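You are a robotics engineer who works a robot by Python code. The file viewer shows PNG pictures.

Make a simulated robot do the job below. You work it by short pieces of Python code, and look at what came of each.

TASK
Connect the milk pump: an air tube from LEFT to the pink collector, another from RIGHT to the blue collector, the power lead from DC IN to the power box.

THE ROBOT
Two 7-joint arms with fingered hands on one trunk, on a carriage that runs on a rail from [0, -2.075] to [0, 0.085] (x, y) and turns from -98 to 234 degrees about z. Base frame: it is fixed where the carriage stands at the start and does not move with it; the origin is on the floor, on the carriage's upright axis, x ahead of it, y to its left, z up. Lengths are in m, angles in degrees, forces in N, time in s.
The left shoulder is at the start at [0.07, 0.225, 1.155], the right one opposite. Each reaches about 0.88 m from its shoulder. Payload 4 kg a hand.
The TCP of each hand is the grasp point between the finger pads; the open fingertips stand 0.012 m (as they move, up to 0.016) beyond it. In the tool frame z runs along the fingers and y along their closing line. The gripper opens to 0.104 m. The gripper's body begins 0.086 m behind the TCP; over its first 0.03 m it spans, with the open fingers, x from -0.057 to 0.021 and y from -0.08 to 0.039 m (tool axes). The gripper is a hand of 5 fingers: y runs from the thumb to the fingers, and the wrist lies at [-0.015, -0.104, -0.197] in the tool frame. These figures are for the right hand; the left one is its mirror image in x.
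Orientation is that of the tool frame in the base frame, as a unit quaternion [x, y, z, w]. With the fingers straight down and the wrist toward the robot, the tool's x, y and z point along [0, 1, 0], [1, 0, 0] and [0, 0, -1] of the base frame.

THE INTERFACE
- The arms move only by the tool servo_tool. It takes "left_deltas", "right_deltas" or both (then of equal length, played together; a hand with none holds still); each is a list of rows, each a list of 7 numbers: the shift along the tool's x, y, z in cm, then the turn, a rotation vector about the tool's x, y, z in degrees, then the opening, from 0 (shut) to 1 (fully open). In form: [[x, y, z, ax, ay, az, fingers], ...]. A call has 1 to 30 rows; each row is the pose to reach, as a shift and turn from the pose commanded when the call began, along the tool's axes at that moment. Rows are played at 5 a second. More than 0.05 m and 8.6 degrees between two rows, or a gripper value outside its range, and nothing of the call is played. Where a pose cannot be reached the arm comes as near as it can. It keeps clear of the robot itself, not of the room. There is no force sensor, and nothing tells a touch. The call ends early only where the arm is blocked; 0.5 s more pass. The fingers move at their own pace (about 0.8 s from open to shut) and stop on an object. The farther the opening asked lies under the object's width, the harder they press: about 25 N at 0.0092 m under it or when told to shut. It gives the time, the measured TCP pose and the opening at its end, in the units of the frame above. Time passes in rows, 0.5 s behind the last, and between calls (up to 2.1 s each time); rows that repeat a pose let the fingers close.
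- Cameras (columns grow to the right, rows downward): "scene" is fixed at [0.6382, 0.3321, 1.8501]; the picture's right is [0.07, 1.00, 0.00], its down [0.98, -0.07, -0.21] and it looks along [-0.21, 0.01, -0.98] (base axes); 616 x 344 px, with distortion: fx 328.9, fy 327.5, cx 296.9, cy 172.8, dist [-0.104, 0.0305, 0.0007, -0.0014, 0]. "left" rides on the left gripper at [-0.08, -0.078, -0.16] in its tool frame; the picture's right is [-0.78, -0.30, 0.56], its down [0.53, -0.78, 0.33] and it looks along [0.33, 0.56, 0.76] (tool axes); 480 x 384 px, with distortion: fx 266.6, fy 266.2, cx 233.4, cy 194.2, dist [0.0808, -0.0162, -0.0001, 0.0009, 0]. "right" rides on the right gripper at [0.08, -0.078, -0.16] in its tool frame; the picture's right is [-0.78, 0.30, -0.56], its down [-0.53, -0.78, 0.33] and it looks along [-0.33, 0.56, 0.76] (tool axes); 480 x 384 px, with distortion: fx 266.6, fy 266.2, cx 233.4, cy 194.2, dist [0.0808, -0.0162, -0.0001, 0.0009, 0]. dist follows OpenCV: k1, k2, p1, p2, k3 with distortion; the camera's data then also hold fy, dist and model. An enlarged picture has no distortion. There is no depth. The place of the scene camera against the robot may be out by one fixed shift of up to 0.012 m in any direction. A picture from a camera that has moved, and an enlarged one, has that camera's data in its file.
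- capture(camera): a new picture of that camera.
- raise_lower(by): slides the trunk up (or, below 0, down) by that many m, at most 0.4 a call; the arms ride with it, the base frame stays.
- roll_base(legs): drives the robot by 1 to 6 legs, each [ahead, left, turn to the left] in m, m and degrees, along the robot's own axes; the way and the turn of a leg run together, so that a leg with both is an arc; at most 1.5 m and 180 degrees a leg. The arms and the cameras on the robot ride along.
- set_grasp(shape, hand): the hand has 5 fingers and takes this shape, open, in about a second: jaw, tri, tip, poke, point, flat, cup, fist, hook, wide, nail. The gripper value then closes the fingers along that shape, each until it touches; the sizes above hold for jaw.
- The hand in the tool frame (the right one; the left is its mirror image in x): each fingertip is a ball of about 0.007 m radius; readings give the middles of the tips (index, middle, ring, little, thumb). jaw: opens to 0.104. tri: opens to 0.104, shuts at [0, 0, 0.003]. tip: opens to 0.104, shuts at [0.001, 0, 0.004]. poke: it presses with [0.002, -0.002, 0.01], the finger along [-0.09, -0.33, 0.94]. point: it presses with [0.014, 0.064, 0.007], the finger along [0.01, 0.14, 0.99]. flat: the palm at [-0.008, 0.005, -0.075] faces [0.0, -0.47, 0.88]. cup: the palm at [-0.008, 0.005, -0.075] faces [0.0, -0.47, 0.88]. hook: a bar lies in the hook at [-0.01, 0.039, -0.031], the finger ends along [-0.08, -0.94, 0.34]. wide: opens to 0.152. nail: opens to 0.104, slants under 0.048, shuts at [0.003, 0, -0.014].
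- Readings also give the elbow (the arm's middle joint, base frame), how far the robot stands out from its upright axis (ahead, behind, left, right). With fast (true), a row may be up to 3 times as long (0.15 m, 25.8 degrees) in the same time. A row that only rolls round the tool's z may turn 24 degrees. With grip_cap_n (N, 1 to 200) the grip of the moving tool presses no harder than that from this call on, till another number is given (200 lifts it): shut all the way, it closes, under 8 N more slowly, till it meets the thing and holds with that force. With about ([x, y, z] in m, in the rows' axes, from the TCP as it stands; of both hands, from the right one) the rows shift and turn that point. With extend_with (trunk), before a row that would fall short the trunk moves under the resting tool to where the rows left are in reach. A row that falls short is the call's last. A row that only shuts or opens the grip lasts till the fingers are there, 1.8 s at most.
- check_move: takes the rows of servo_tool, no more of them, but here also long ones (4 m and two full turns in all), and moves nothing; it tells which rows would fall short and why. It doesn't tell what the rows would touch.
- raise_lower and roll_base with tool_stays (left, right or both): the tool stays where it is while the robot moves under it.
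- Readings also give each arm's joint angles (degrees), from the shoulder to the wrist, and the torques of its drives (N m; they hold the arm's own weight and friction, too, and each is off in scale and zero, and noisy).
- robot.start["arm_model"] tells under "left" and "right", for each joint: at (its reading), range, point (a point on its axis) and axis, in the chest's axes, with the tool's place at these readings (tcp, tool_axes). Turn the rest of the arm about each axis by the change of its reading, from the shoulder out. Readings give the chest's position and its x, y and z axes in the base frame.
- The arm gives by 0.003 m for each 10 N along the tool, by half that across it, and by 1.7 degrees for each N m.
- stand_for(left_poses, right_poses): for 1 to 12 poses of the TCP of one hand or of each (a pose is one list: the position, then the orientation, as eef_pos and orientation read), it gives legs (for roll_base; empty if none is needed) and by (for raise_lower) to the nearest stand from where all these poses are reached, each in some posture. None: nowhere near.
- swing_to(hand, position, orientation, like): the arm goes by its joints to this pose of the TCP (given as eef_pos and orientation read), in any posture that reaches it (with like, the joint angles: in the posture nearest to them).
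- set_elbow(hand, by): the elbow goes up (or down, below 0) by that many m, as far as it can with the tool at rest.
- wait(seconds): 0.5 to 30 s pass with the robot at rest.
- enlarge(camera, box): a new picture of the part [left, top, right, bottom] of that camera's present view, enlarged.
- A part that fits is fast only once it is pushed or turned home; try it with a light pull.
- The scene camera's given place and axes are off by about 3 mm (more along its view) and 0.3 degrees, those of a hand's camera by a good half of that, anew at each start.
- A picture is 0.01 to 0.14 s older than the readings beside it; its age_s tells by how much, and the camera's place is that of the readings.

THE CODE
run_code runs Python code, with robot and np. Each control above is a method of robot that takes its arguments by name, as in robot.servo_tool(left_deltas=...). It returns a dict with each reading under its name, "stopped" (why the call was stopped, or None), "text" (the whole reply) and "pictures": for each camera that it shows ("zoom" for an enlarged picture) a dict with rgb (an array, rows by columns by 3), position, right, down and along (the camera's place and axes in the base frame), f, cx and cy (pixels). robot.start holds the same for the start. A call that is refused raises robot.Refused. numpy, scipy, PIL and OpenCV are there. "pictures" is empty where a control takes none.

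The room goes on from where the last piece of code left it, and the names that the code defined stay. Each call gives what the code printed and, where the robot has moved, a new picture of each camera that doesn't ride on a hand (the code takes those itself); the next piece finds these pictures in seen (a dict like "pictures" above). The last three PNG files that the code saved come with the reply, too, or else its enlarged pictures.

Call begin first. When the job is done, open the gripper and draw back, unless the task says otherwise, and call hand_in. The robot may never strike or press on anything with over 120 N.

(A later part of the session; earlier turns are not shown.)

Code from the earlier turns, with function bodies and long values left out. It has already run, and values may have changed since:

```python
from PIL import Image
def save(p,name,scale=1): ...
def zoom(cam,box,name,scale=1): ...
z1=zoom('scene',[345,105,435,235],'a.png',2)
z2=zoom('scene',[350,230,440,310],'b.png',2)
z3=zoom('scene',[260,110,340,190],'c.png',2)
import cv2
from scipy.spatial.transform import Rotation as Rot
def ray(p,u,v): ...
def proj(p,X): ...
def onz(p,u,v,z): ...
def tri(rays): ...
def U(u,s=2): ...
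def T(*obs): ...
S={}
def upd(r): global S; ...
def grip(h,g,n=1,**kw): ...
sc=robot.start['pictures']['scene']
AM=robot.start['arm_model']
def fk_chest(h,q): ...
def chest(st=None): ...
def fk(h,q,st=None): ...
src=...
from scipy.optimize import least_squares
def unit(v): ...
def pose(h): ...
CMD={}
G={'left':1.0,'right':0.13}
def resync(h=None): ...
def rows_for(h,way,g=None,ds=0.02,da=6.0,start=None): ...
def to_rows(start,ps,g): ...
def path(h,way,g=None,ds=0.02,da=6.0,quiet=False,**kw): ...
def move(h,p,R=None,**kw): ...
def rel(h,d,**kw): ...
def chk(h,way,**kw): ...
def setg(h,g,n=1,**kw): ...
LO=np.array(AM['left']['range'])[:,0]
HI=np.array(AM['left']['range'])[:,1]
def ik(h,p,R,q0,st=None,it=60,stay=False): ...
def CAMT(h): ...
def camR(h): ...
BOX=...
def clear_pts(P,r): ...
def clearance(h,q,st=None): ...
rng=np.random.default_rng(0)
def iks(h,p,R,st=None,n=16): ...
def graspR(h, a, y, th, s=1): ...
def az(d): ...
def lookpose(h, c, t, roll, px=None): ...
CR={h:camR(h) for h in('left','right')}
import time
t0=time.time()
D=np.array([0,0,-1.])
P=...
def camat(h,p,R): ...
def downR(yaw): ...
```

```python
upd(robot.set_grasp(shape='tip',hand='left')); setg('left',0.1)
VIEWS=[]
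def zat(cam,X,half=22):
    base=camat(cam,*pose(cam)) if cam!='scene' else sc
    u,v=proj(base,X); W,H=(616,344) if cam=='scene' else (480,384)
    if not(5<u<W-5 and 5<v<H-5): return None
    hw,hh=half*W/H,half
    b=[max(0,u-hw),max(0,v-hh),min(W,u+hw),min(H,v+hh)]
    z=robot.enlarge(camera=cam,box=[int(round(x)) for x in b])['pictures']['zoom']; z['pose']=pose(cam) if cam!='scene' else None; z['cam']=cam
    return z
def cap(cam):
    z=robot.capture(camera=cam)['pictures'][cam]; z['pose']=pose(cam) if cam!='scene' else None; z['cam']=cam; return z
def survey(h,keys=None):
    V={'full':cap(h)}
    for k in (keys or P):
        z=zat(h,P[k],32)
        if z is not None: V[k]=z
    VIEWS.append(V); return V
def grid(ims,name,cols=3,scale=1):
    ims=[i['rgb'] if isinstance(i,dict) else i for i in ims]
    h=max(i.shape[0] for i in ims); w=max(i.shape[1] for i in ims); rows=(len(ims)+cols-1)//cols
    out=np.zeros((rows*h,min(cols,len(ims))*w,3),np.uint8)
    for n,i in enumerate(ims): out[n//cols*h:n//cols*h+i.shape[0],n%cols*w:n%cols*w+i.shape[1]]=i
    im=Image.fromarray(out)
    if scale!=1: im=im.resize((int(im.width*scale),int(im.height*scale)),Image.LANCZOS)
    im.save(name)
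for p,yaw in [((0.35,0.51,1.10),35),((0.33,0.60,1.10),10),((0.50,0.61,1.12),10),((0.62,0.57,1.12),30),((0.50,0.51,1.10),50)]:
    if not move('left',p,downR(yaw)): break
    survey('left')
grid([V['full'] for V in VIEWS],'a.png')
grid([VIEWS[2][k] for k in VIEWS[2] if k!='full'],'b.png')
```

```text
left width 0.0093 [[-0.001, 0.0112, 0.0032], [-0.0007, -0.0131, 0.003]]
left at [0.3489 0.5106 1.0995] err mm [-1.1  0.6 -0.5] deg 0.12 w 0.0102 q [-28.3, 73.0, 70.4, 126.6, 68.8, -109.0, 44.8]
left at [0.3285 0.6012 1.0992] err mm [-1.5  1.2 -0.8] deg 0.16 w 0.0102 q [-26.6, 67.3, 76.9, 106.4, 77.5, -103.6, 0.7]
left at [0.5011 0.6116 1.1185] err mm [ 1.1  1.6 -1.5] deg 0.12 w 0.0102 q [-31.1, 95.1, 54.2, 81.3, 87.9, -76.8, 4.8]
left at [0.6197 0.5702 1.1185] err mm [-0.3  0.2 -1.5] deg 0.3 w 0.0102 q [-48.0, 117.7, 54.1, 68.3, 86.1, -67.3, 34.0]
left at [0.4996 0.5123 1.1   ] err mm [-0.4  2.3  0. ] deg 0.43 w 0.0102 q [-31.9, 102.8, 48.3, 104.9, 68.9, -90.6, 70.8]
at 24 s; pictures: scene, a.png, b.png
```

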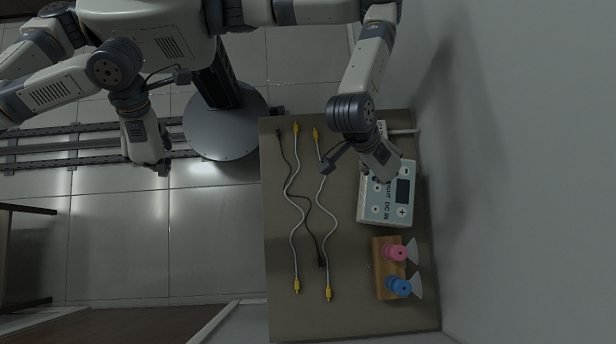

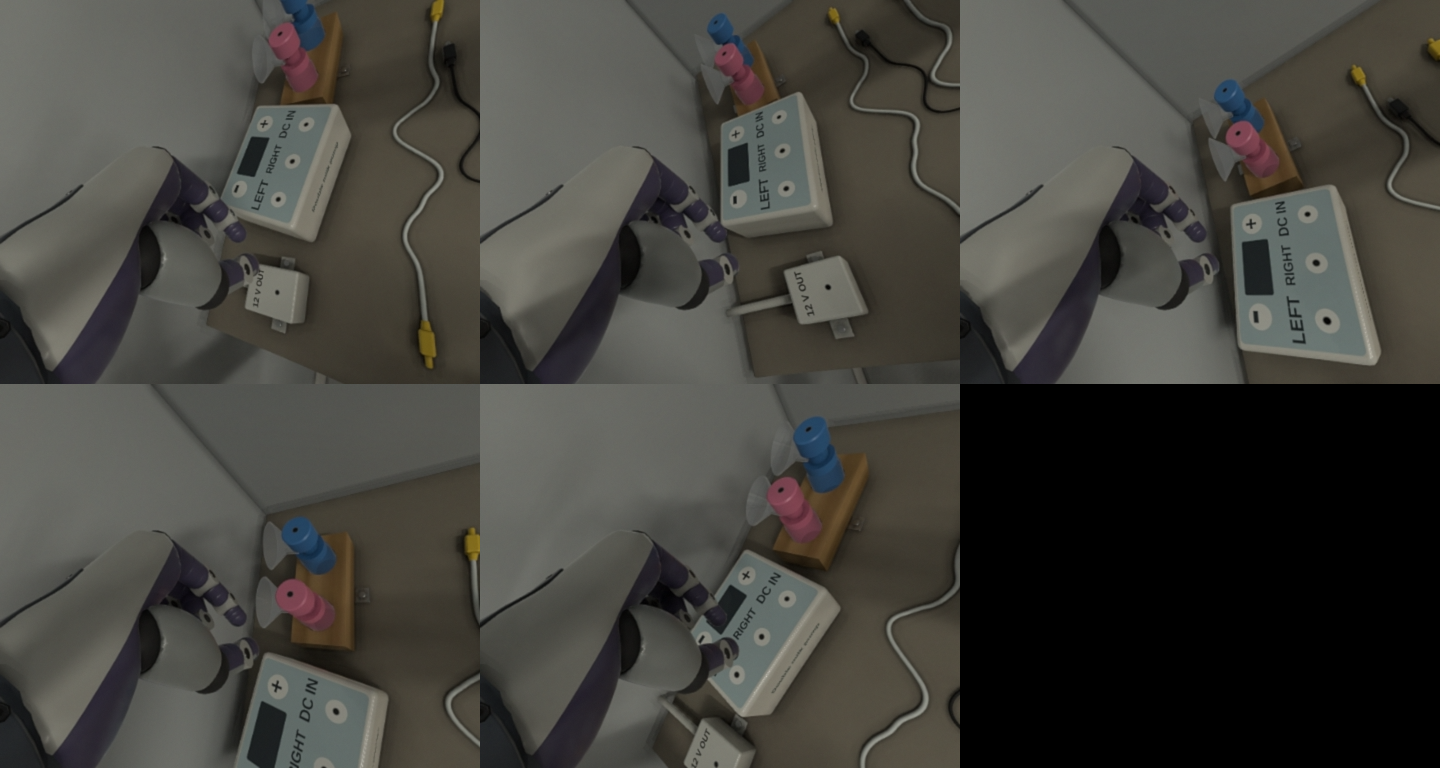

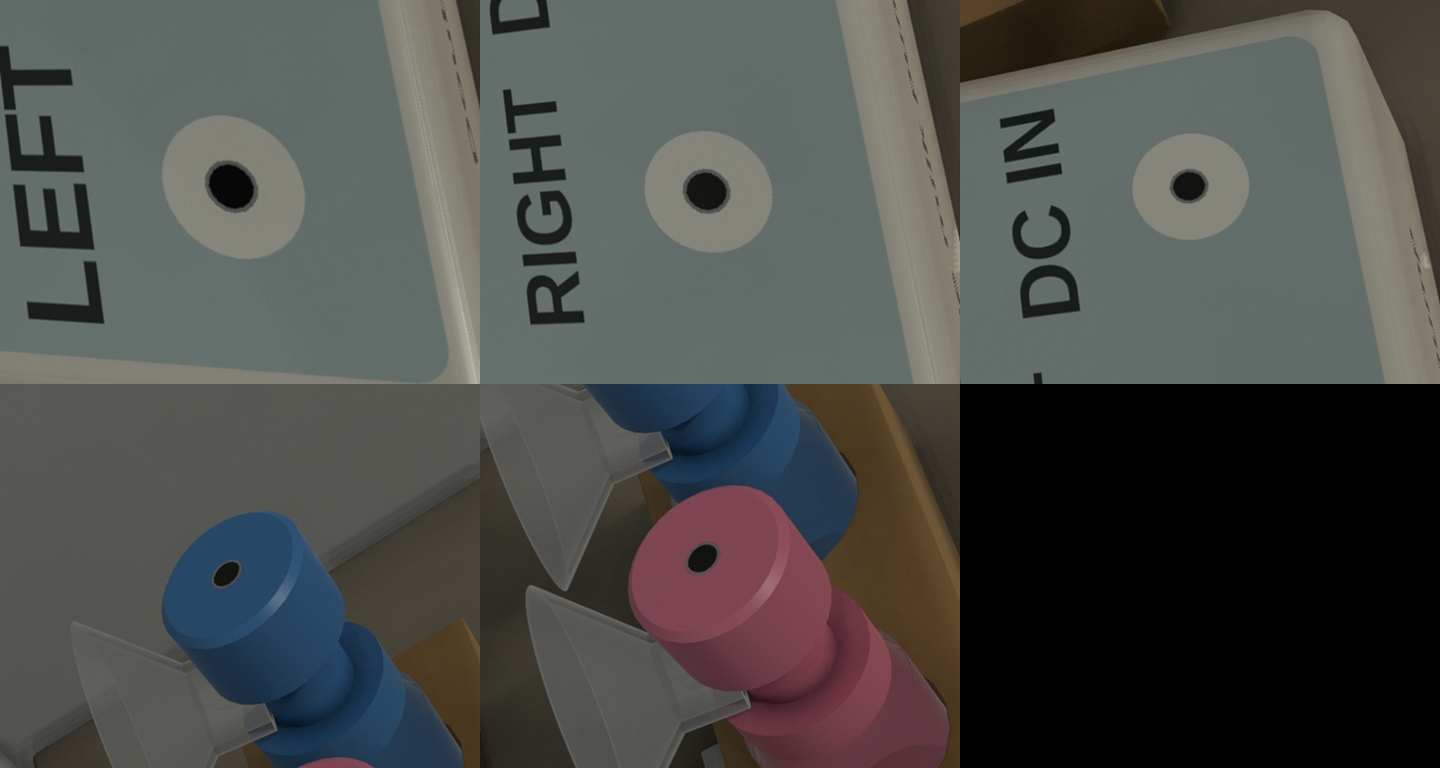

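```python
def hole(z,X,rad=45,dbg=False):
    u,v=proj(z,X); im=z['rgb'].astype(float).max(axis=2); im=cv2.GaussianBlur(im,(0,0),1.0)
    yy,xx=np.mgrid[:im.shape[0],:im.shape[1]]; near=(xx-u)**2+(yy-v)**2<rad**2
    if near.sum()==0: return None
    lo=np.percentile(im[near],1); md=np.median(im[near]); 
    m=(im<lo+0.2*(md-lo)).astype(np.uint8)
    n,lab,st,cen=cv2.connectedComponentsWithStats(m)
    d=np.linalg.norm(np.array(X)-z['position']); r=z['f']*0.0033/d
    best=None
    for i in range(1,n):
        dist=np.hypot(*(cen[i]-[u,v]))
        if dist<rad and 0.2*np.pi*r*r<st[i,4]<2.2*np.pi*r*r:
            if best is None or dist<best[0]: best=(dist,cen[i],st[i,4],i)
    if best is None: return None
    ys,xs=np.nonzero(lab==best[3]); ev=np.linalg.eigvalsh(np.cov(xs,ys))
    return best[1],4*np.sqrt(ev)*d/z['f']
OBS=[]
for i,V in enumerate(VIEWS):
    for k in P:
        if k in V:
            o=hole(V[k],P[k])
            if o is not None: OBS.append((i,k,V[k],o[0])); print(i,k,np.round(o[0],1),np.round(o[1]*1000,1))
for k in P:
    rs=[ray(z,*uv) for i,kk,z,uv in OBS if kk==k]
    if len(rs)>1: print(k,*tri(rs))
```

```text
0 LEFT [236.  193.4] [6.3 7.3]
0 RIGHT [236.9 193.3] [6.  7.6]
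0 DC [235.8 187.2] [5.1 7. ]
0 box [234.4 196.1] [6.1 7.2]
0 pink [238.3 170.1] [4.7 9.2]
1 LEFT [236.7 200.8] [6.6 7.7]
1 RIGHT [236.7 201.8] [6.  7.9]
1 DC [234.9 196.1] [4.9 7.1]
1 box [241.9 192.8] [7.  7.9]
1 blue [231.3 130.4] [3.9 8.8]
1 pink [228.4 185.9] [4.3 8.5]
2 LEFT [231.  186.1] [ 8.6 10.5]
2 RIGHT [226.1 190.8] [8.1 9. ]
2 DC [228.6 185.8] [6.5 7.3]
2 blue [226.1 189.6] [4.8 8. ]
2 pink [222.1 174. ] [5.4 7.7]
3 DC [240.5 195.9] [7.2 8.7]
3 blue [235.9 196.2] [5.7 7.7]
3 pink [241.7 167.8] [6.5 7.3]
4 LEFT [237.6 197.8] [6.8 8.2]
4 RIGHT [237.8 196.6] [7.  7.6]
4 DC [235.  190.4] [6.1 6.6]
4 blue [236.8 190.5] [5.4 9.7]
4 pink [244.7 166.6] [5.6 8.3]
LEFT [0.4419 0.5804 0.918 ] [0.0016 0.001  0.0014 0.0009]
RIGHT [0.5029 0.568  0.9175] [0.0017 0.0011 0.0014 0.0009]
DC [0.5632 0.5555 0.9184] [0.0015 0.0014 0.001  0.0015 0.0017]
box [0.3131 0.5825 0.8707] [0.0013 0.0013]
blue [0.7783 0.5932 0.9798] [0.0015 0.0008 0.0019 0.002 ]
pink [0.6876 0.5932 0.9812] [0.0013 0.0017 0.001  0.0016 0.0018]
at 24 s; pictures: none, as the robot has not moved
```

```python
src2=r'''
CAL={c:np.zeros(6) for c in('left','right','scene')}
def corr(z,cal=None,dv=None):
    cal=CAL[z['cam']] if cal is None else cal
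    Rc=np.array([z['right'],z['down'],z['along']]).T; o=np.array(z['position'],float)
    o=o+Rc@cal[:3]; Rn=Rc@Rot.from_rotvec(cal[3:]).as_matrix()
    if dv is not None: o=o+dv[:3]; Rn=Rot.from_rotvec(dv[3:]).as_matrix()@Rn
    c={k:v for k,v in z.items()}; c.update(position=o,right=Rn[:,0],down=Rn[:,1],along=Rn[:,2]); return c
def bundle(OBS,pn=0.0004,an=0.001):
    ks=sorted({o[1] for o in OBS}); vs=sorted({o[0] for o in OBS if o[2]['cam']!='scene'}); cams=['left','right','scene']
    x0=np.r_[np.concatenate([P[k] for k in ks]),np.zeros(18),np.zeros(6*len(vs))]; n=3*len(ks)
    def f(x,raw=False):
        res=[]
        for i,k,z,uv in OBS:
            c=cams.index(z['cam']); dv=None if c==2 else x[n+18+6*vs.index(i):][:6]
            zz=corr(z,x[n+6*c:n+6*c+6],dv); X=x[3*ks.index(k):][:3]
            res+=list((proj(zz,X)-uv)/zz['f']/0.0005)
        if raw: return np.array(res)
        for c in range(3):
            res+=list(x[n+6*c:n+6*c+3]/(0.008 if c==2 else 0.0015))+list(x[n+6*c+3:n+6*c+6]/(0.005 if c==2 else 0.003))
        for j in range(len(vs)): res+=list(x[n+18+6*j:][:3]/pn)+list(x[n+18+6*j:][3:6]/an)
        return np.array(res)
    s=least_squares(f,x0,x_scale=0.001); x=s.x
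    print('rms',np.sqrt((f(x,True)**2).mean()))
    sd=np.sqrt(np.diag(np.linalg.inv(s.jac.T@s.jac)))
    for i,k in enumerate(ks): P[k]=x[3*i:3*i+3].copy(); print(k,P[k],np.round(sd[3*i:3*i+3]*1000,1))
    for c in range(3): CAL[cams[c]]=x[n+6*c:n+6*c+6].copy(); print(cams[c],CAL[cams[c]])
    print(np.round(x[n+18:].reshape(-1,6)*1000,2))
'''
open('lib2.py','w').write(src2); exec(src2)
for z in (z1,z2,z3): z['cam']='scene'
sc['cam']='scene'
OBS=[o for o in OBS if not (o[0]==0 and o[1]=='box')]
for z,k,u,v in [(z1,'LEFT',553,331),(z1,'RIGHT',544,440),(z1,'DC',534,551),(z1,'box',511,140),(z2,'blue',687,494),(z2,'pink',649,195)]:
    im=z['rgb'].astype(float).max(axis=2); u,v=U(u),U(v); yy,xx=np.mgrid[:im.shape[0],:im.shape[1]]
    near=(xx-u)**2+(yy-v)**2<(7 if z is z1 else 10)**2; w=np.clip(0.5*(im[near].min()+np.median(im[near]))-im,0,None)*near
    uv=np.array([(w*xx).sum(),(w*yy).sum()])/w.sum(); print(k,uv,(u,v)); OBS.append((-1,k,z,uv))
bundle(OBS)
```

```text
LEFT [276.1402 165.4664] (276.25, 165.25)
RIGHT [271.5259 219.5823] (271.75, 219.75)
DC [266.6947 275.2389] (266.75, 275.25)
box [255.1915  69.6862] (255.25, 69.75)
blue [343.319  246.8849] (343.25, 246.75)
pink [324.2202  97.3699] (324.25, 97.25)
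rms 0.2936237682819183
DC [0.5642 0.5578 0.9202] [0.9 0.9 1.8]
LEFT [0.4431 0.582  0.9209] [0.9 0.9 1.7]
RIGHT [0.5036 0.5699 0.9206] [0.9 0.9 1.8]
blue [0.7775 0.5956 0.9828] [1.1 1.  2. ]
box [0.3146 0.5835 0.8744] [1.  1.  2.7]
pink [0.6881 0.5957 0.9828] [0.9 0.9 1.9]
left [-0.001  -0.0016  0.0014 -0.0013 -0.0035 -0.0021]
right [ 0.  0. -0.  0.  0. -0.]
scene [-0.0013  0.0012  0.0027 -0.0016 -0.0012 -0.0023]
[[-0.33 -0.42 -0.17 -0.95  0.89 -0.56]
 [ 0.21  0.29  0.29  0.58 -1.28  1.17]
 [ 0.08 -0.06 -0.11 -0.02  0.2  -0.67]
 [ 0.13 -0.57  0.35 -0.96 -0.42 -0.26]
 [-0.1   0.76 -0.34  1.04  0.63  0.72]]
at 24 s; pictures: none, as the robot has not moved
```

```python
Pn={'A':np.array([0.30,0.41,0.835]),'B':np.array([0.276,0.348,0.835]),'K':np.array([0.28,0.29,0.835])}
cands=[((0.42,0.47,1.0),20),((0.46,0.40,0.98),0),((0.34,0.46,0.98),0),((0.30,0.50,1.0),-30),((0.34,0.38,0.98),-20)]
for p,yaw in cands:
    c=camat('left',np.array(p),downR(yaw)); print(p,yaw,{k:np.round(proj(c,v)).astype(int).tolist() for k,v in Pn.items()})
    q,e=ik('left',np.array(p),downR(yaw),S['left_joint angles']); print('   ',np.round(q),round(e,4),clearance('left',q))
print(S['chest position'],S['robot x, y, heading'])
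```

```text
(0.42, 0.47, 1.0) 20 {'A': [408, 415], 'B': [528, 479], 'K': [658, 496]}
    [-29.  73.  48. 126.  63. -85.  41.] 0.0 (np.float64(0.1257665704708884), np.float64(0.26506339946202734))
(0.46, 0.4, 0.98) 0 {'A': [398, 476], 'B': [521, 512], 'K': [629, 486]}
    [-36.  86.  42. 124.  71. -66.  35.] 0.0 (np.float64(0.11524152514243197), np.float64(0.24083288074029968))
(0.34, 0.46, 0.98) 0 {'A': [374, 285], 'B': [467, 284], 'K': [551, 247]}
    [-29.  52.  60. 133.  72. -92.   9.] 0.0 (np.float64(0.17520442240562722), np.float64(0.205570838985497))
(0.3, 0.5, 1.0) -30 {'A': [356, 206], 'B': [409, 167], 'K': [435, 120]}
    [ -27.   53.   69.  118.   94. -103.  -28.] 0.0 (np.float64(0.1246929801012649), np.float64(0.2692711852328789))
(0.34, 0.38, 0.98) -20 {'A': [318, 319], 'B': [382, 294], 'K': [424, 246]}
    [-30.  57.  55. 139.  82. -87.   3.] 0.0 (np.float64(0.16115270960287492), np.float64(0.15211569300999303))
[0.0001, -0.0003, 1.1543] [0.0004, -0.0001, 0.0]
at 24 s; pictures: none, as the robot has not moved
```

```python
PV=[]
move('left',(0.42,0.46,1.06),downR(20))
for p,yaw in [((0.34,0.45,0.96),0),((0.27,0.48,0.97),-35),((0.29,0.33,0.97),-35)]:
    if not move('left',p,downR(yaw)): break
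    V={'full':cap('left')}
    for k in Pn:
        z=zat('left',Pn[k],40)
        if z is not None: V[k]=z
    PV.append(V)
for n,V in zip('abc',PV): print(list(V)); grid([V[k] for k in V],n+'.png',cols=2,scale=1.5)
```

```text
left at [0.4197 0.4599 1.0582] err mm [-0.3 -0.1 -1.8] deg 0.51 w 0.0102 q [-28.5, 79.8, 55.2, 125.1, 70.2, -90.7, 43.1]
left at [0.3402 0.4498 0.9586] err mm [ 0.2 -0.2 -1.4] deg 0.23 w 0.0102 q [-35.3, 51.7, 59.0, 135.0, 70.1, -86.1, 10.3]
left at [0.2688 0.4791 0.9695] err mm [-1.2 -0.9 -0.5] deg 0.34 w 0.0102 q [-37.1, 46.5, 72.3, 123.4, 96.9, -98.6, -35.4]
!! short [-0.0018  0.0193 -0.0005] 0.16413165763488566
clock: 31.5
left_eef_pos: [0.2882, 0.3493, 0.9695]
left_orientation: [0.887, 0.462, 0.001, 0.001]
left_width: 0.0102
left_shape: tip
left_fingertips: [[-0.0015, 0.012, 0.0039], [0.0086, -0.0036, -0.0469], [0.0253, -0.0075, -0.0549], [0.0365, -0.0077, -0.0621], [-0.0007, -0.0131, 0.003]]
left_joint angles: [-36.1, 50.5, 61.6, 143.9, 92.3, -88.8, -11.3]
left_joint torques: [1.58, 12.76, 5.04, 0.44, 0.19, 1.04, -0.04]
left_elbow: [-0.0432, 0.499, 0.9874]
left hand out of reach, approached as far as the arm can: row 8 (row 8: joint 4 at its end (1 is at the shoulder); short by 0.021 m and 0.0 degrees)
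right_eef_pos: [0.4445, 0.0729, 1.1896]
right_orientation: [0.707, 0.707, -0.001, -0.001]
right_width: 0.015
right_shape: nail
right_fingertips: [[0.0032, 0.0141, -0.013], [-0.0092, -0.0034, -0.0474], [-0.0246, -0.0063, -0.0559], [-0.0377, -0.0083, -0.062], [0.0035, -0.0149, -0.0146]]
right_joint angles: [117.8, 8.1, -76.3, 99.8, -97.1, 103.6, -90.2]
right_joint torques: [13.11, 2.35, 3.05, -3.34, -0.75, -0.06, -0.1]
right_elbow: [0.3686, -0.2538, 1.3159]
left joints allow a turn about the tool's z of: [200.0, 0.0]
trunk travel left (down, up): [-0.65, 0.29]
robot x, y, heading: [0.0004, -0.0001, 0.0]
stands out: [0.504, 0.228, 0.571, 2.295]
chest position: [-0.0007, -0.0001, 1.1553]
chest axes: [[1.0, 0.0, -0.0002], [0.0, 1.0, 0.0002], [0.0002, -0.0002, 1.0]]
['full', 'A', 'B']
['full', 'A', 'B', 'K']
at 31 s; pictures: scene, a.png, b.png
```

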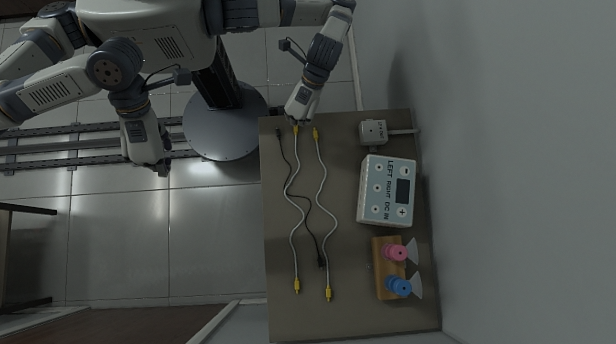

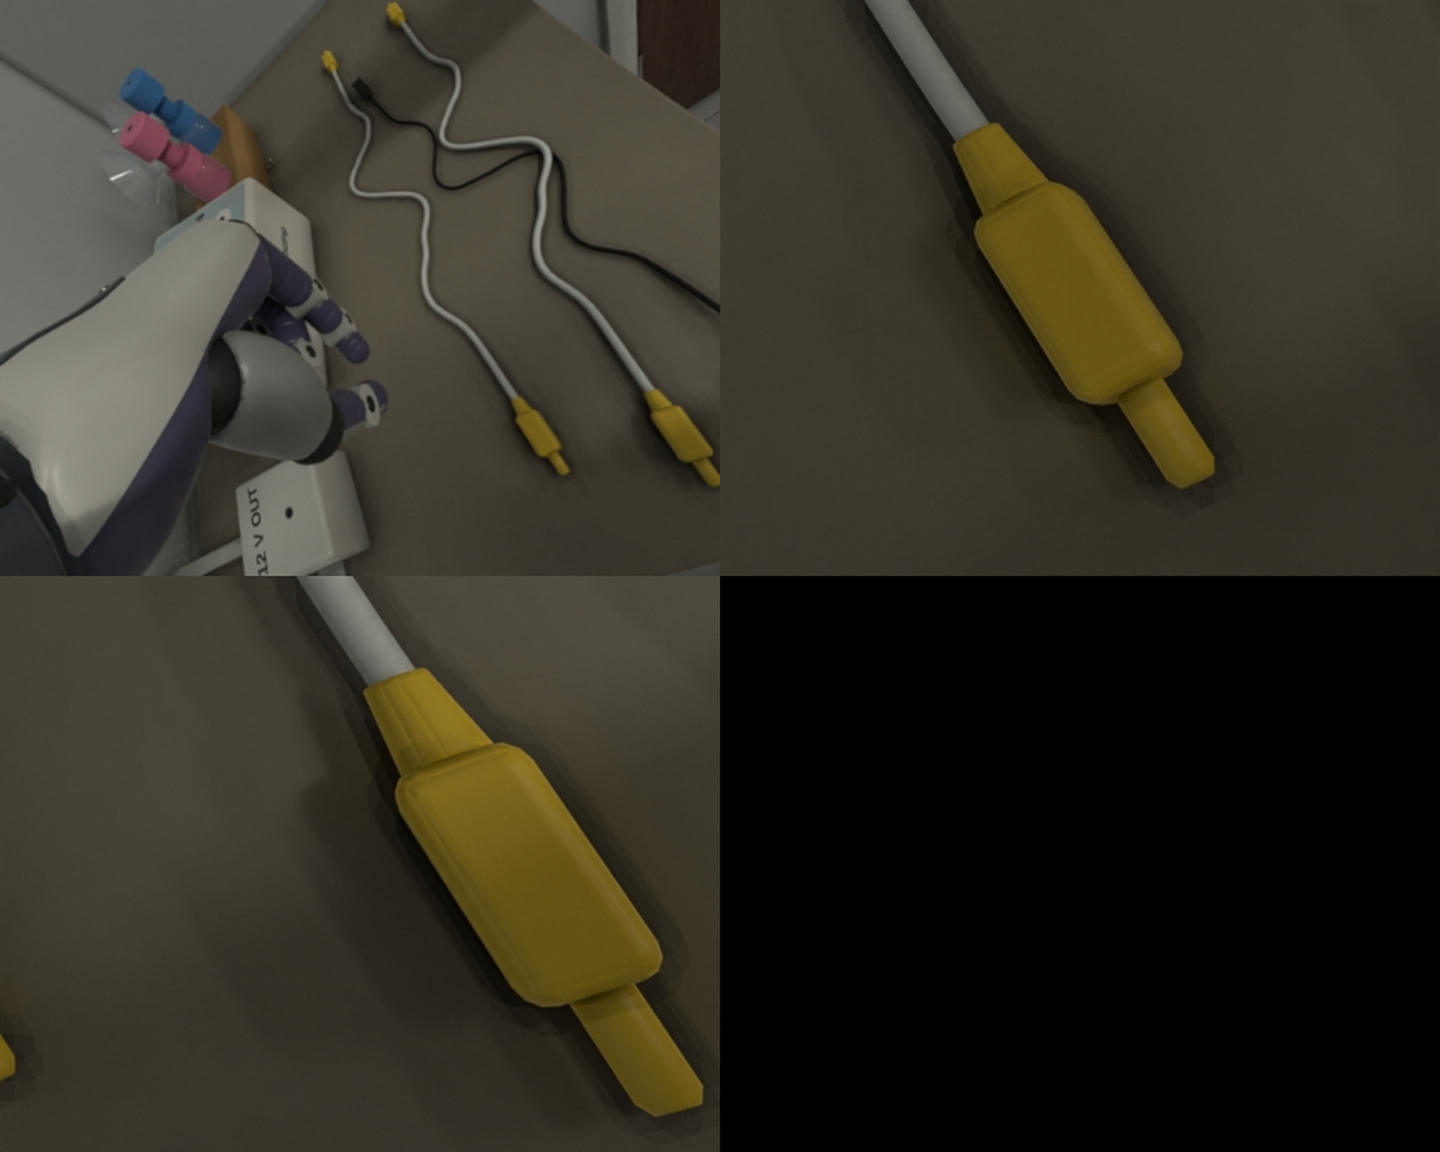

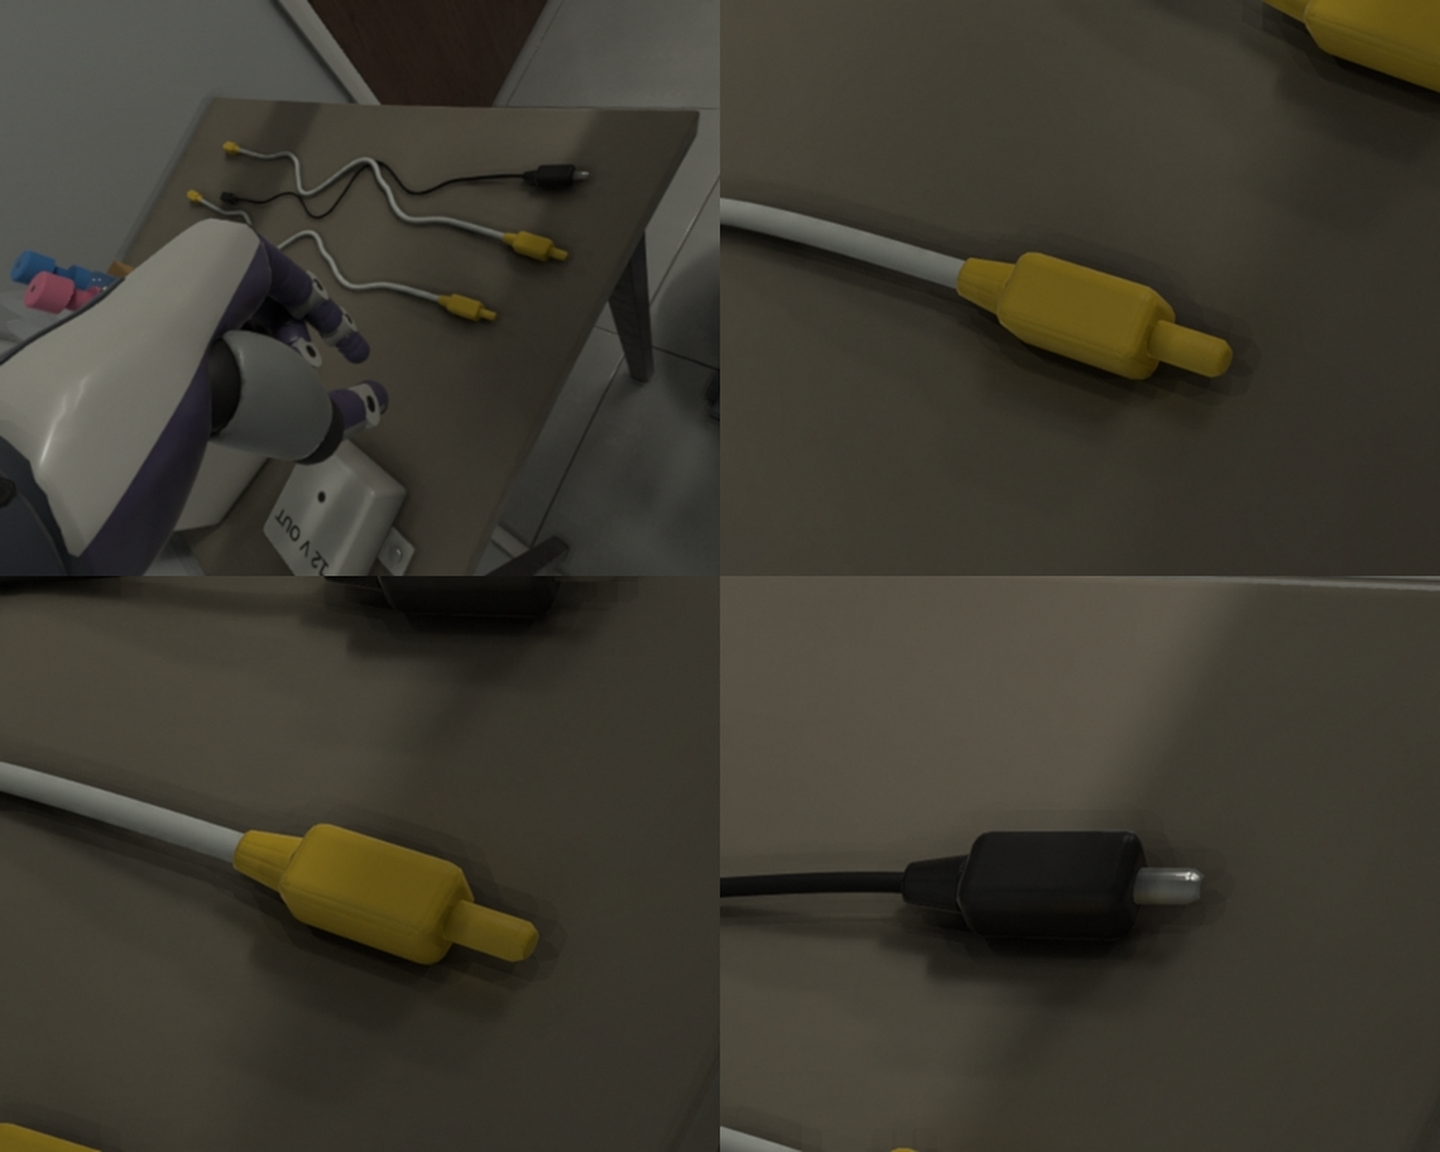

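```python
V={'full':cap('left')}
for k in Pn:
    z=zat('left',Pn[k],45)
    if z is not None: V[k]=z
PV.append(V)
src3=r'''
# plug frame: z to the pin tip, origin at the body's middle; dims: w,h,l,r,pin r,pin len,boot len,boot r0,boot r1
def sdf(Q,dm):
    w,h,l,r,pr,pl,bl,b0,b1=dm
    q=np.abs(Q)-(np.array([w,h,l])/2-r)
    body=np.linalg.norm(np.maximum(q,0),axis=-1)+np.minimum(q.max(axis=-1),0)-r
    rho=np.hypot(Q[...,0],Q[...,1]); z=Q[...,2]
    pin=np.maximum(np.maximum(rho-pr,z-(l/2+pl)),np.maximum(-z,((rho-pr)+(z-(l/2+pl))+0.0012)*0.707))
    t=np.clip((-z-l/2)/bl,0,1)
    boot=np.maximum(np.maximum(rho-(b0+(b1-b0)*t),-z-(l/2+bl)),z)
    return np.minimum(np.minimum(body,pin),boot)
def ymask(z):
    im=cv2.GaussianBlur(z['rgb'].astype(np.float32),(0,0),0.8); R_,G_,B_=im[...,0],im[...,1],im[...,2]
    s=(R_-B_)/(R_+B_+10)
    return ((s>0.42)&(G_>0.66*R_)&(G_<0.98*R_)&(R_>25)).astype(np.uint8)
def contour(z,X,m=None,rad=0.04,step=3):
    m=ymask(z) if m is None else m
    zz=corr(z); u,v=proj(zz,X); r=zz['f']*rad/((np.array(X)-zz['position'])@zz['along'])
    cs,_=cv2.findContours(m,cv2.RETR_EXTERNAL,cv2.CHAIN_APPROX_NONE)
    cs=[c[:,0,:] for c in cs if cv2.contourArea(c)>40]
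    if not cs: return np.zeros((0,2))
    c=np.vstack(cs).astype(float)[::step]
    k=(np.hypot(c[:,0]-u,c[:,1]-v)<r)&(c[:,0]>1)&(c[:,1]>1)&(c[:,0]<m.shape[1]-2)&(c[:,1]<m.shape[0]-2)
    return c[k]
def rays_of(z,uv):
    zz=corr(z); d=np.outer((uv[:,0]-zz['cx'])/zz['f'],zz['right'])+np.outer((uv[:,1]-zz['cy'])/zz['f'],zz['down'])+zz['along']
    return zz['position'],d/np.linalg.norm(d,axis=1)[:,None]
TS=np.arange(-0.03,0.0301,0.0006)
def sil(o,d,c,R,dm):
    t0=d@(c-o); Q=o+d[:,None,:]*(t0[:,None]+TS)[...,None]
    return sdf((Q-c)@R,dm).min(axis=1)
def fitplug(obs,c0,R0,dm,fitdim=False,prior=(0.01,0.5),fs=0.0003):
    rs=[rays_of(z,uv) for z,uv in obs if len(uv)]
    def un(x): return c0+x[:3],Rot.from_rotvec(x[3:6]*50).as_matrix()@R0,(np.array(dm)+x[6:] if fitdim else dm)
    def f(x):
        c,R,d_=un(x)
        return np.r_[np.concatenate([sil(o,d,c,R,d_) for o,d in rs]),x[:3]/prior[0]*0.001,x[3:6]*50/prior[1]*0.001,x[6:]*0.1]
    x=np.zeros(15 if fitdim else 6)
    for sc_ in (0.002,fs):
        s=least_squares(f,x,loss='cauchy',f_scale=sc_,x_scale=0.001,diff_step=None,max_nfev=40); x=s.x
    c,R,d_=un(x); print('fit: median |res| mm',round(np.median(np.abs(s.fun))*1000,3),'c',c,'axis',R[:,2],'xdir',R[:,0])
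    return c,R,d_
def overlay(z,c,R,dm,pts=(),uv=None,gain=1.6):
    zz=corr(z); H,W=z['rgb'].shape[:2]; im=np.clip(z['rgb']*gain,0,255).astype(np.uint8).copy()
    if c is not None:
        w,h,l,r,pr,pl,bl,b0,b1=dm; th=np.linspace(0,2*np.pi,16)
        ring=lambda rr,zv:np.c_[rr*np.cos(th),rr*np.sin(th),np.full(16,zv)]
        sph=np.array([[np.cos(a)*np.cos(b),np.sin(a)*np.cos(b),np.sin(b)] for a in th[::2] for b in (-1.57,-0.8,0,0.8,1.57)])*r
        parts=[np.vstack([sph+np.array([i,j,k])*(np.array([w,h,l])/2-r) for i in(-1,1) for j in(-1,1) for k in(-1,1)]),np.vstack([ring(pr,l/2),ring(pr,l/2+pl-0.0012),ring(pr-0.0012,l/2+pl)]),np.vstack([ring(b0,-l/2),ring(b1,-l/2-bl)])]
        for Q in parts:
            pp=np.array([proj(zz,c+R@q) for q in Q]); hull=cv2.convexHull((pp*8).astype(np.int32))
            cv2.polylines(im,[hull],True,(0,255,255),1,cv2.LINE_AA,3)
    for X in pts:
        u,v=proj(zz,X); cv2.drawMarker(im,(int(round(u)),int(round(v))),(255,0,0),cv2.MARKER_CROSS,9,1)
    if uv is not None:
        for u,v in uv: im[int(v),int(u)]=(255,0,255)
    return im
def frame(a,x):
    a=unit(a); x=unit(np.array(x,float)-a*np.dot(a,x)); return np.array([x,np.cross(a,x),a]).T
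'''
open('lib3.py','w').write(src3); exec(src3)
DM=[0.014,0.013,0.026,0.002,0.003,0.012,0.011,0.005,0.0035]
PL={}; ims=[]
for k,a in (('A',[-1,-0.07,0]),('B',[-1,0.07,0])):
    obs=[(V[k],contour(V[k],Pn[k])) for V in PV if k in V]
    c,R,dm=fitplug(obs,Pn[k],frame(a,[0,1,0]),DM,True); print(np.round(dm*1000,2)); PL[k]=(c,R,dm)
    ims+=[overlay(z,c,R,dm,uv=uv) for z,uv in obs]
grid(ims,'a.png')
```

```text
fit: median |res| mm 0.197 c [0.3041 0.4127 0.8287] axis [-0.9977 -0.0674  0.0095] xdir [-0.0675  0.9976 -0.0146]
[13.31 11.13 23.82 -1.31  3.27 12.67 10.88  5.17  3.49]
fit: median |res| mm 0.16 c [0.2794 0.3499 0.8279] axis [-0.9978  0.0651 -0.0156] xdir [0.0641 0.9963 0.0575]
[13.86 13.81 26.7   3.83  3.21 11.92  9.11  4.81  3.26]
at 31 s; pictures: a.png
```

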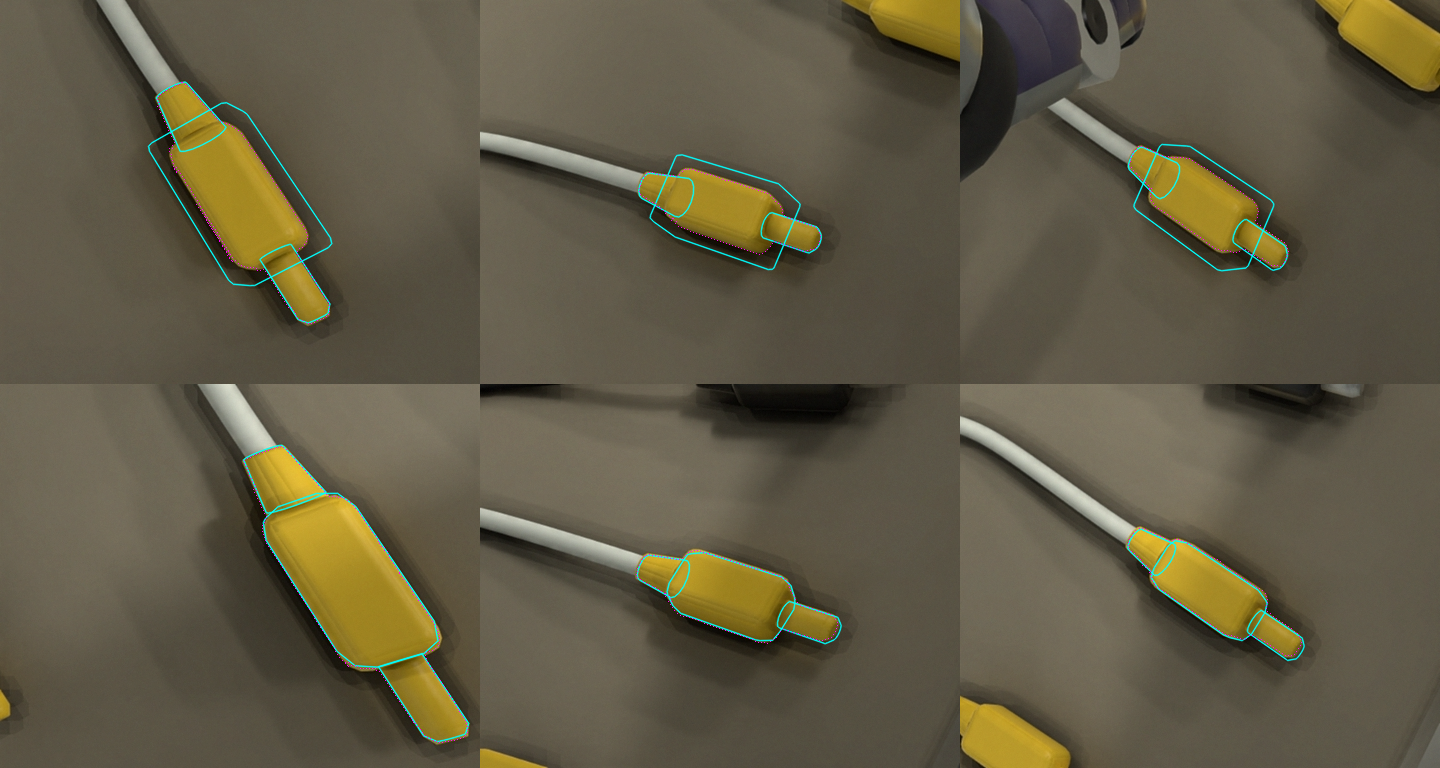

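```python
DM=[0.014,0.0135,0.026,0.003,0.0032,0.012,0.0097,0.005,0.0034]
for k,a in (('A',[-1,-0.07,0]),('B',[-1,0.07,0])):
    obs=[(V[k],contour(V[k],Pn[k])) for V in PV if k in V]
    PL[k]=fitplug(obs,PL[k][0],frame(a,[0,1,0]),DM)
path('left',[((0.33,0.39,1.0),downR(-30)),((0.42,0.33,1.12),downR(-15))])
r=upd(robot.roll_base(legs=[[0,0.07,0],[0,0,45]])); resync(); print(r['text'])
```

```text
fit: median |res| mm 0.206 c [0.3044 0.4127 0.8285] axis [-0.9977 -0.0669  0.0137] xdir [-0.067   0.9977 -0.0075]
fit: median |res| mm 0.169 c [0.2793 0.3499 0.8279] axis [-0.9978  0.0661 -0.0043] xdir [0.0661 0.9978 0.0014]
left at [0.4218 0.3309 1.119 ] err mm [ 1.8  0.9 -1. ] deg 0.58 w 0.0102 q [-25.6, 95.2, 56.4, 125.7, 96.2, -79.0, 27.0]
clock: 37.7
left_eef_pos: [0.0654, 0.6014, 1.1192]
left_orientation: [0.501, 0.866, -0.003, -0.002]
left_width: 0.0102
left_shape: tip
left_fingertips: [[-0.0015, 0.012, 0.0039], [0.0086, -0.0036, -0.0469], [0.0253, -0.0075, -0.0549], [0.0365, -0.0077, -0.0621], [-0.0007, -0.0131, 0.003]]
left_joint angles: [-25.5, 95.0, 56.4, 125.8, 96.1, -78.9, 27.0]
left_joint torques: [8.51, 16.48, 6.4, -2.01, -0.24, 0.74, -0.02]
left_elbow: [-0.326, 0.5368, 1.191]
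right_eef_pos: [0.2648, 0.4343, 1.1908]
right_orientation: [0.384, 0.923, 0.0, 0.0]
right_width: 0.015
right_shape: nail
right_fingertips: [[0.0032, 0.0141, -0.013], [-0.0089, -0.004, -0.0473], [-0.0246, -0.0063, -0.0559], [-0.0377, -0.0083, -0.062], [0.0035, -0.0149, -0.0146]]
right_joint angles: [117.7, 8.1, -76.3, 99.8, -97.1, 103.6, -90.2]
right_joint torques: [12.58, 2.3, 3.62, -3.64, -0.78, -0.09, 0.02]
right_elbow: [0.4385, 0.1507, 1.3162]
trunk travel left (down, up): [-0.649, 0.291]
robot x, y, heading: [0.0012, 0.0692, 45.2]
stands out: [0.504, 1.758, 0.632, 1.764]
chest position: [0.0013, 0.0687, 1.1531]
chest axes: [[0.7084, 0.7058, -0.0002], [-0.7058, 0.7084, 0.0004], [0.0004, -0.0002, 1.0]]
at 38 s; pictures: scene
```

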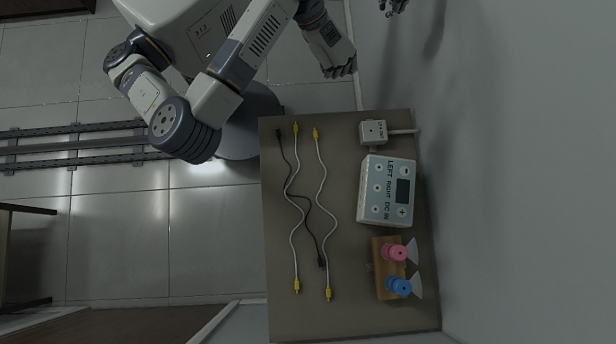

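```python
def sim(h,q,way,start,st=None):
    worst=[999,9,9,999]; qs=[]
    for p,R in rows_for(h,way,start=start,ds=0.02,da=6):
        q,e=ik(h,p,R,q,st,it=20)
        if e>2e-3: return None,q
        c,b=clearance(h,q,st); worst=[min(worst[0],np.minimum(q-LO,HI-q).min()),min(worst[1],c),min(worst[2],b),min(worst[3],abs(q[5]))]
    return np.round(worst,3),q
cA,RA,_=PL['A']; aA=unit(RA[:,2]*[1,1,0])
Rp=graspR('right',aA,[0,1,0],30); pp=cA.copy()
Ri=graspR('right',D,az(150),30); pi=P['LEFT']+[0,0,0.035]
for zc in (1.15,1.25):
  st=(0.069,45.2,zc)
  for sc_,q,c,b in iks('right',pp,Rp,st,14):
    w,q2=sim('right',q,[(pp+[0,0,0.08],Rp),(np.array([0.40,0.50,0.99]),Ri),(pi,Ri)],(pp,Rp),st)
    print(zc,round(sc_),np.round(q),w,np.round(q2))
```

```text
1.15 38 [ 30.  19. -37. 103.  63. -77.   8.] [30.319  0.079  0.152 43.521] [ 54.  20. -52.  89.  60. -44. -77.]
1.15 29 [ 24.  10. -26. 103.  55. -86.   2.] [19.931  0.059  0.099 50.051] [ 49.  15. -42.  89.  56. -50. -83.]
1.15 21 [  92.   31. -121.  103.  111.  -16.   12.] [19.963  0.103  0.189  5.303] [  98.   24. -116.   89.   22.   -5.    8.]
1.15 12 [  69.   36.  -91.  103.  -92.   37. -160.] None [  85.   36.  -90.  111. -106.   41. -171.]
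1.15 3 [  35.   23.  -44.  103. -113.   71. -169.] None [  53.   28.  -52.  109. -112.   70. -171.]
1.15 1 [ 105.   21. -140.  103. -163.   -7.  -63.] [1.    0.103 0.189 0.639] [  99.   24. -117.   89. -163.    5. -167.]
1.15 1 [  19.   -5.  -13.  103. -138.   99.  171.] None [  26.  -17.   -4.  108. -146.  114.  171.]
1.15 1 [  19.   -5.  -13.  103. -138.   99.  171.] None [  26.  -17.   -4.  108. -146.  114.  171.]
1.15 1 [  19.   -5.  -13.  103. -138.   99.  171.] None [  26.  -17.   -4.  108. -146.  114.  171.]
1.15 1 [ 105.   21. -140.  103. -163.   -7.  -63.] [1.    0.103 0.189 0.639] [  99.   24. -117.   89. -163.    5. -167.]
1.15 -4 [  18.  -15.   -4.  103. -148.  105.  162.] None [  26.  -17.   -4.  108. -146.  114.  171.]
1.25 31 [ 17.   8. -26.  92.  52. -77. -12.] [28.974  0.102  0.07  38.853] [ 42.  15. -46.  82.  59. -39. -93.]
1.25 18 [ 15.   1. -18.  92.  47. -82. -16.] [22.97   0.098  0.032 43.579] [ 38.  11. -39.  82.  56. -44. -97.]
1.25 10 [ 14.  -1. -16.  92.  44. -84. -18.] [20.942  0.096  0.018 45.226] [ 37.   9. -36.  82.  55. -45. -99.]
1.25 5 [  92.   17. -142.   92.   54.   10.   74.] [1.395 0.103 0.189 0.501] [  83.   23. -111.   82.  -15.   -5.   33.]
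1.25 1 [  93.   14. -146.   92.   64.   12.   67.] None [ 103.   15. -146.   99.   61.   12.   74.]
1.25 1 [  88.   20. -136.   92. -163.   -7.  -73.] None [  83.   35. -107.  107. -163.   19. -171.]
1.25 -23 [ 12. -17.   0.  92.  29. -94. -32.] [ 4.401  0.091 -0.034 55.382] [  31.   -1.  -21.   82.   48.  -55. -109.]
1.25 -23 [ 12. -22.   6.  92.  23. -97. -37.] [ 1.     0.094 -0.035 57.383] [  30.   -4.  -18.   82.   46.  -57. -111.]
1.25 -23 [ 12. -22.   6.  92.  23. -97. -37.] [ 1.     0.094 -0.035 57.383] [  30.   -4.  -18.   82.   46.  -57. -111.]
1.25 -23 [  12.  -22.    6.   92. -157.   97.  143.] [ 1.     0.094 -0.035 57.411] [  30.   -4.  -18.   82. -134.   57.   69.]
at 38 s; pictures: none, as the robot has not moved
```

```python
def swing(h,p,R,like):
    r=upd(robot.swing_to(hand=h,position=[float(x) for x in p],orientation=[float(x) for x in Rot.from_matrix(R).as_quat()],like=[float(x) for x in like]))
    resync(h); print(h,pose(h)[0],S[h+'_joint angles'],S['chest position'])
    if np.linalg.norm(pose(h)[0]-p)<0.004: CMD[h]=(np.array(p,float),R)
    else: print(r['text'])
    return r
upd(robot.set_grasp(shape='tip',hand='right')); setg('right',0.33)
tp=np.array([0.36,0.40,1.08])
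q,e=ik('right',tp,Rp,[30,19,-37,103,63,-77,8]); print(q,e,clearance('right',q))
swing('right',tp,Rp,q)
save(cap('right'),'a.png',2)
```

```text
right width 0.0312 [[-0.0003, 0.0241, 0.0046], [0.0, -0.0249, 0.0022]]
[  58.4266   17.0004  -25.6436  102.1194   79.4096 -100.1476   24.1179] 4.1695679049308964e-07 (np.float64(0.1448753429875202), np.float64(0.21953074950846668))
right [0.3604 0.4005 1.0796] [79.9, 37.8, -60.7, 102.2, 102.3, -70.6, 23.8] [-0.0007, 0.0697, 1.1534]
at 46 s; pictures: scene, a.png
```

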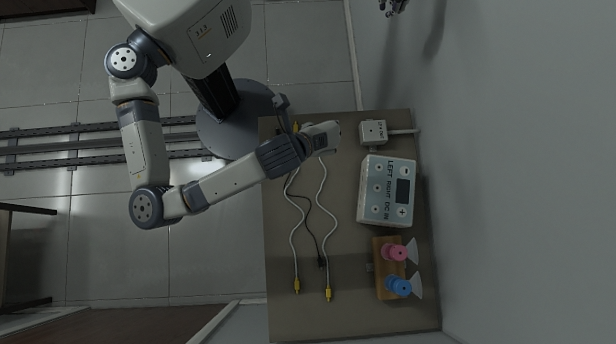

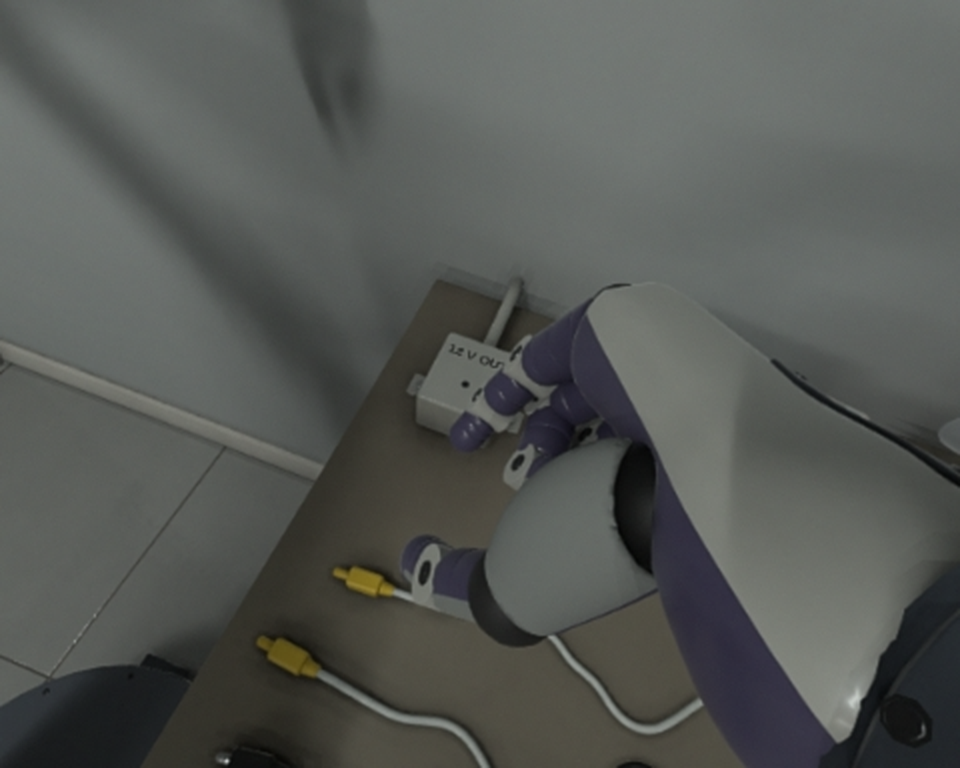

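```python
def addviews(h):
    V=survey(h); i=len(VIEWS)-1; ims=[]
    for k in P:
        if k in V:
            o=hole(corr(V[k]),P[k],rad=30)
            if o is not None: OBS.append((i,k,V[k],o[0])); print(i,k,np.round(o[0],1),np.round(o[0]-proj(corr(V[k]),P[k]),1),np.round(o[1]*1000,1))
    return V
Vs=[addviews('right')]
for p,R in [((0.50,0.55,1.04),Rp),((0.62,0.53,1.07),graspR('right',az(200),az(110),30)),((0.62,0.55,1.06),graspR('right',[-0.5,-0.5,-0.7],az(135),30)),((0.50,0.58,1.03),Ri)]:
    if not move('right',p,R): break
    Vs.append(addviews('right'))
grid([V['full'] for V in Vs],'a.png')
```

```text
5 box [243.5 198. ] [-3.7  6.8] [5.1 6.1]
right at [0.4989 0.5505 1.0409] err mm [-1.1  0.5  0.9] deg 0.17 w 0.0327 q [86.4, 8.5, -59.1, 33.3, 102.5, -79.9, -17.0]
6 LEFT [239.9 205.7] [-6.8 11.4] [7.  7.7]
6 box [237.4 197.8] [-12.3   8.8] [5.9 7.7]
!! short [-0.1004  0.0155 -0.0247] 13.419816878361198
clock: 49.4
left_eef_pos: [0.0653, 0.6014, 1.1197]
left_orientation: [0.501, 0.866, -0.003, -0.002]
left_width: 0.0102
left_shape: tip
left_fingertips: [[-0.0015, 0.012, 0.0039], [0.0086, -0.0036, -0.0469], [0.0253, -0.0075, -0.0549], [0.0365, -0.0077, -0.0621], [-0.0007, -0.0131, 0.003]]
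left_joint angles: [-28.2, 95.0, 59.5, 125.6, 96.2, -79.4, 27.0]
left_joint torques: [8.82, 15.43, 6.59, -1.76, -0.3, 0.84, 0.0]
left_elbow: [-0.3253, 0.5387, 1.1885]
right_eef_pos: [0.5196, 0.5455, 1.0453]
right_orientation: [-0.056, 0.964, -0.013, -0.261]
right_width: 0.0327
right_shape: tip
right_fingertips: [[-0.0003, 0.0241, 0.0046], [-0.0083, -0.0032, -0.0471], [-0.0246, -0.0063, -0.0559], [-0.036, -0.0077, -0.0618], [0.0, -0.0249, 0.0022]]
right_joint angles: [92.4, -0.1, -57.8, 9.1, 103.6, -86.0, -32.2]
right_joint torques: [21.43, -0.69, -0.68, 2.49, 0.96, 0.15, -0.1]
right_elbow: [0.4332, 0.208, 1.1806]
right hand out of reach, approached as far as the arm can: row 2 (row 2: the arm is stretched; short by 0.015 m and 2.0 degrees)
right joints allow a turn about the tool's z of: [80.0, 0.0]
trunk travel left (down, up): [-0.649, 0.291]
robot x, y, heading: [0.0012, 0.0691, 45.2]
stands out: [0.795, 1.759, 0.631, 1.763]
chest position: [-0.0003, 0.0694, 1.1535]
chest axes: [[0.7081, 0.7061, -0.0001], [-0.7061, 0.7081, 0.0004], [0.0004, -0.0002, 1.0]]
at 49 s; pictures: scene, a.png
```

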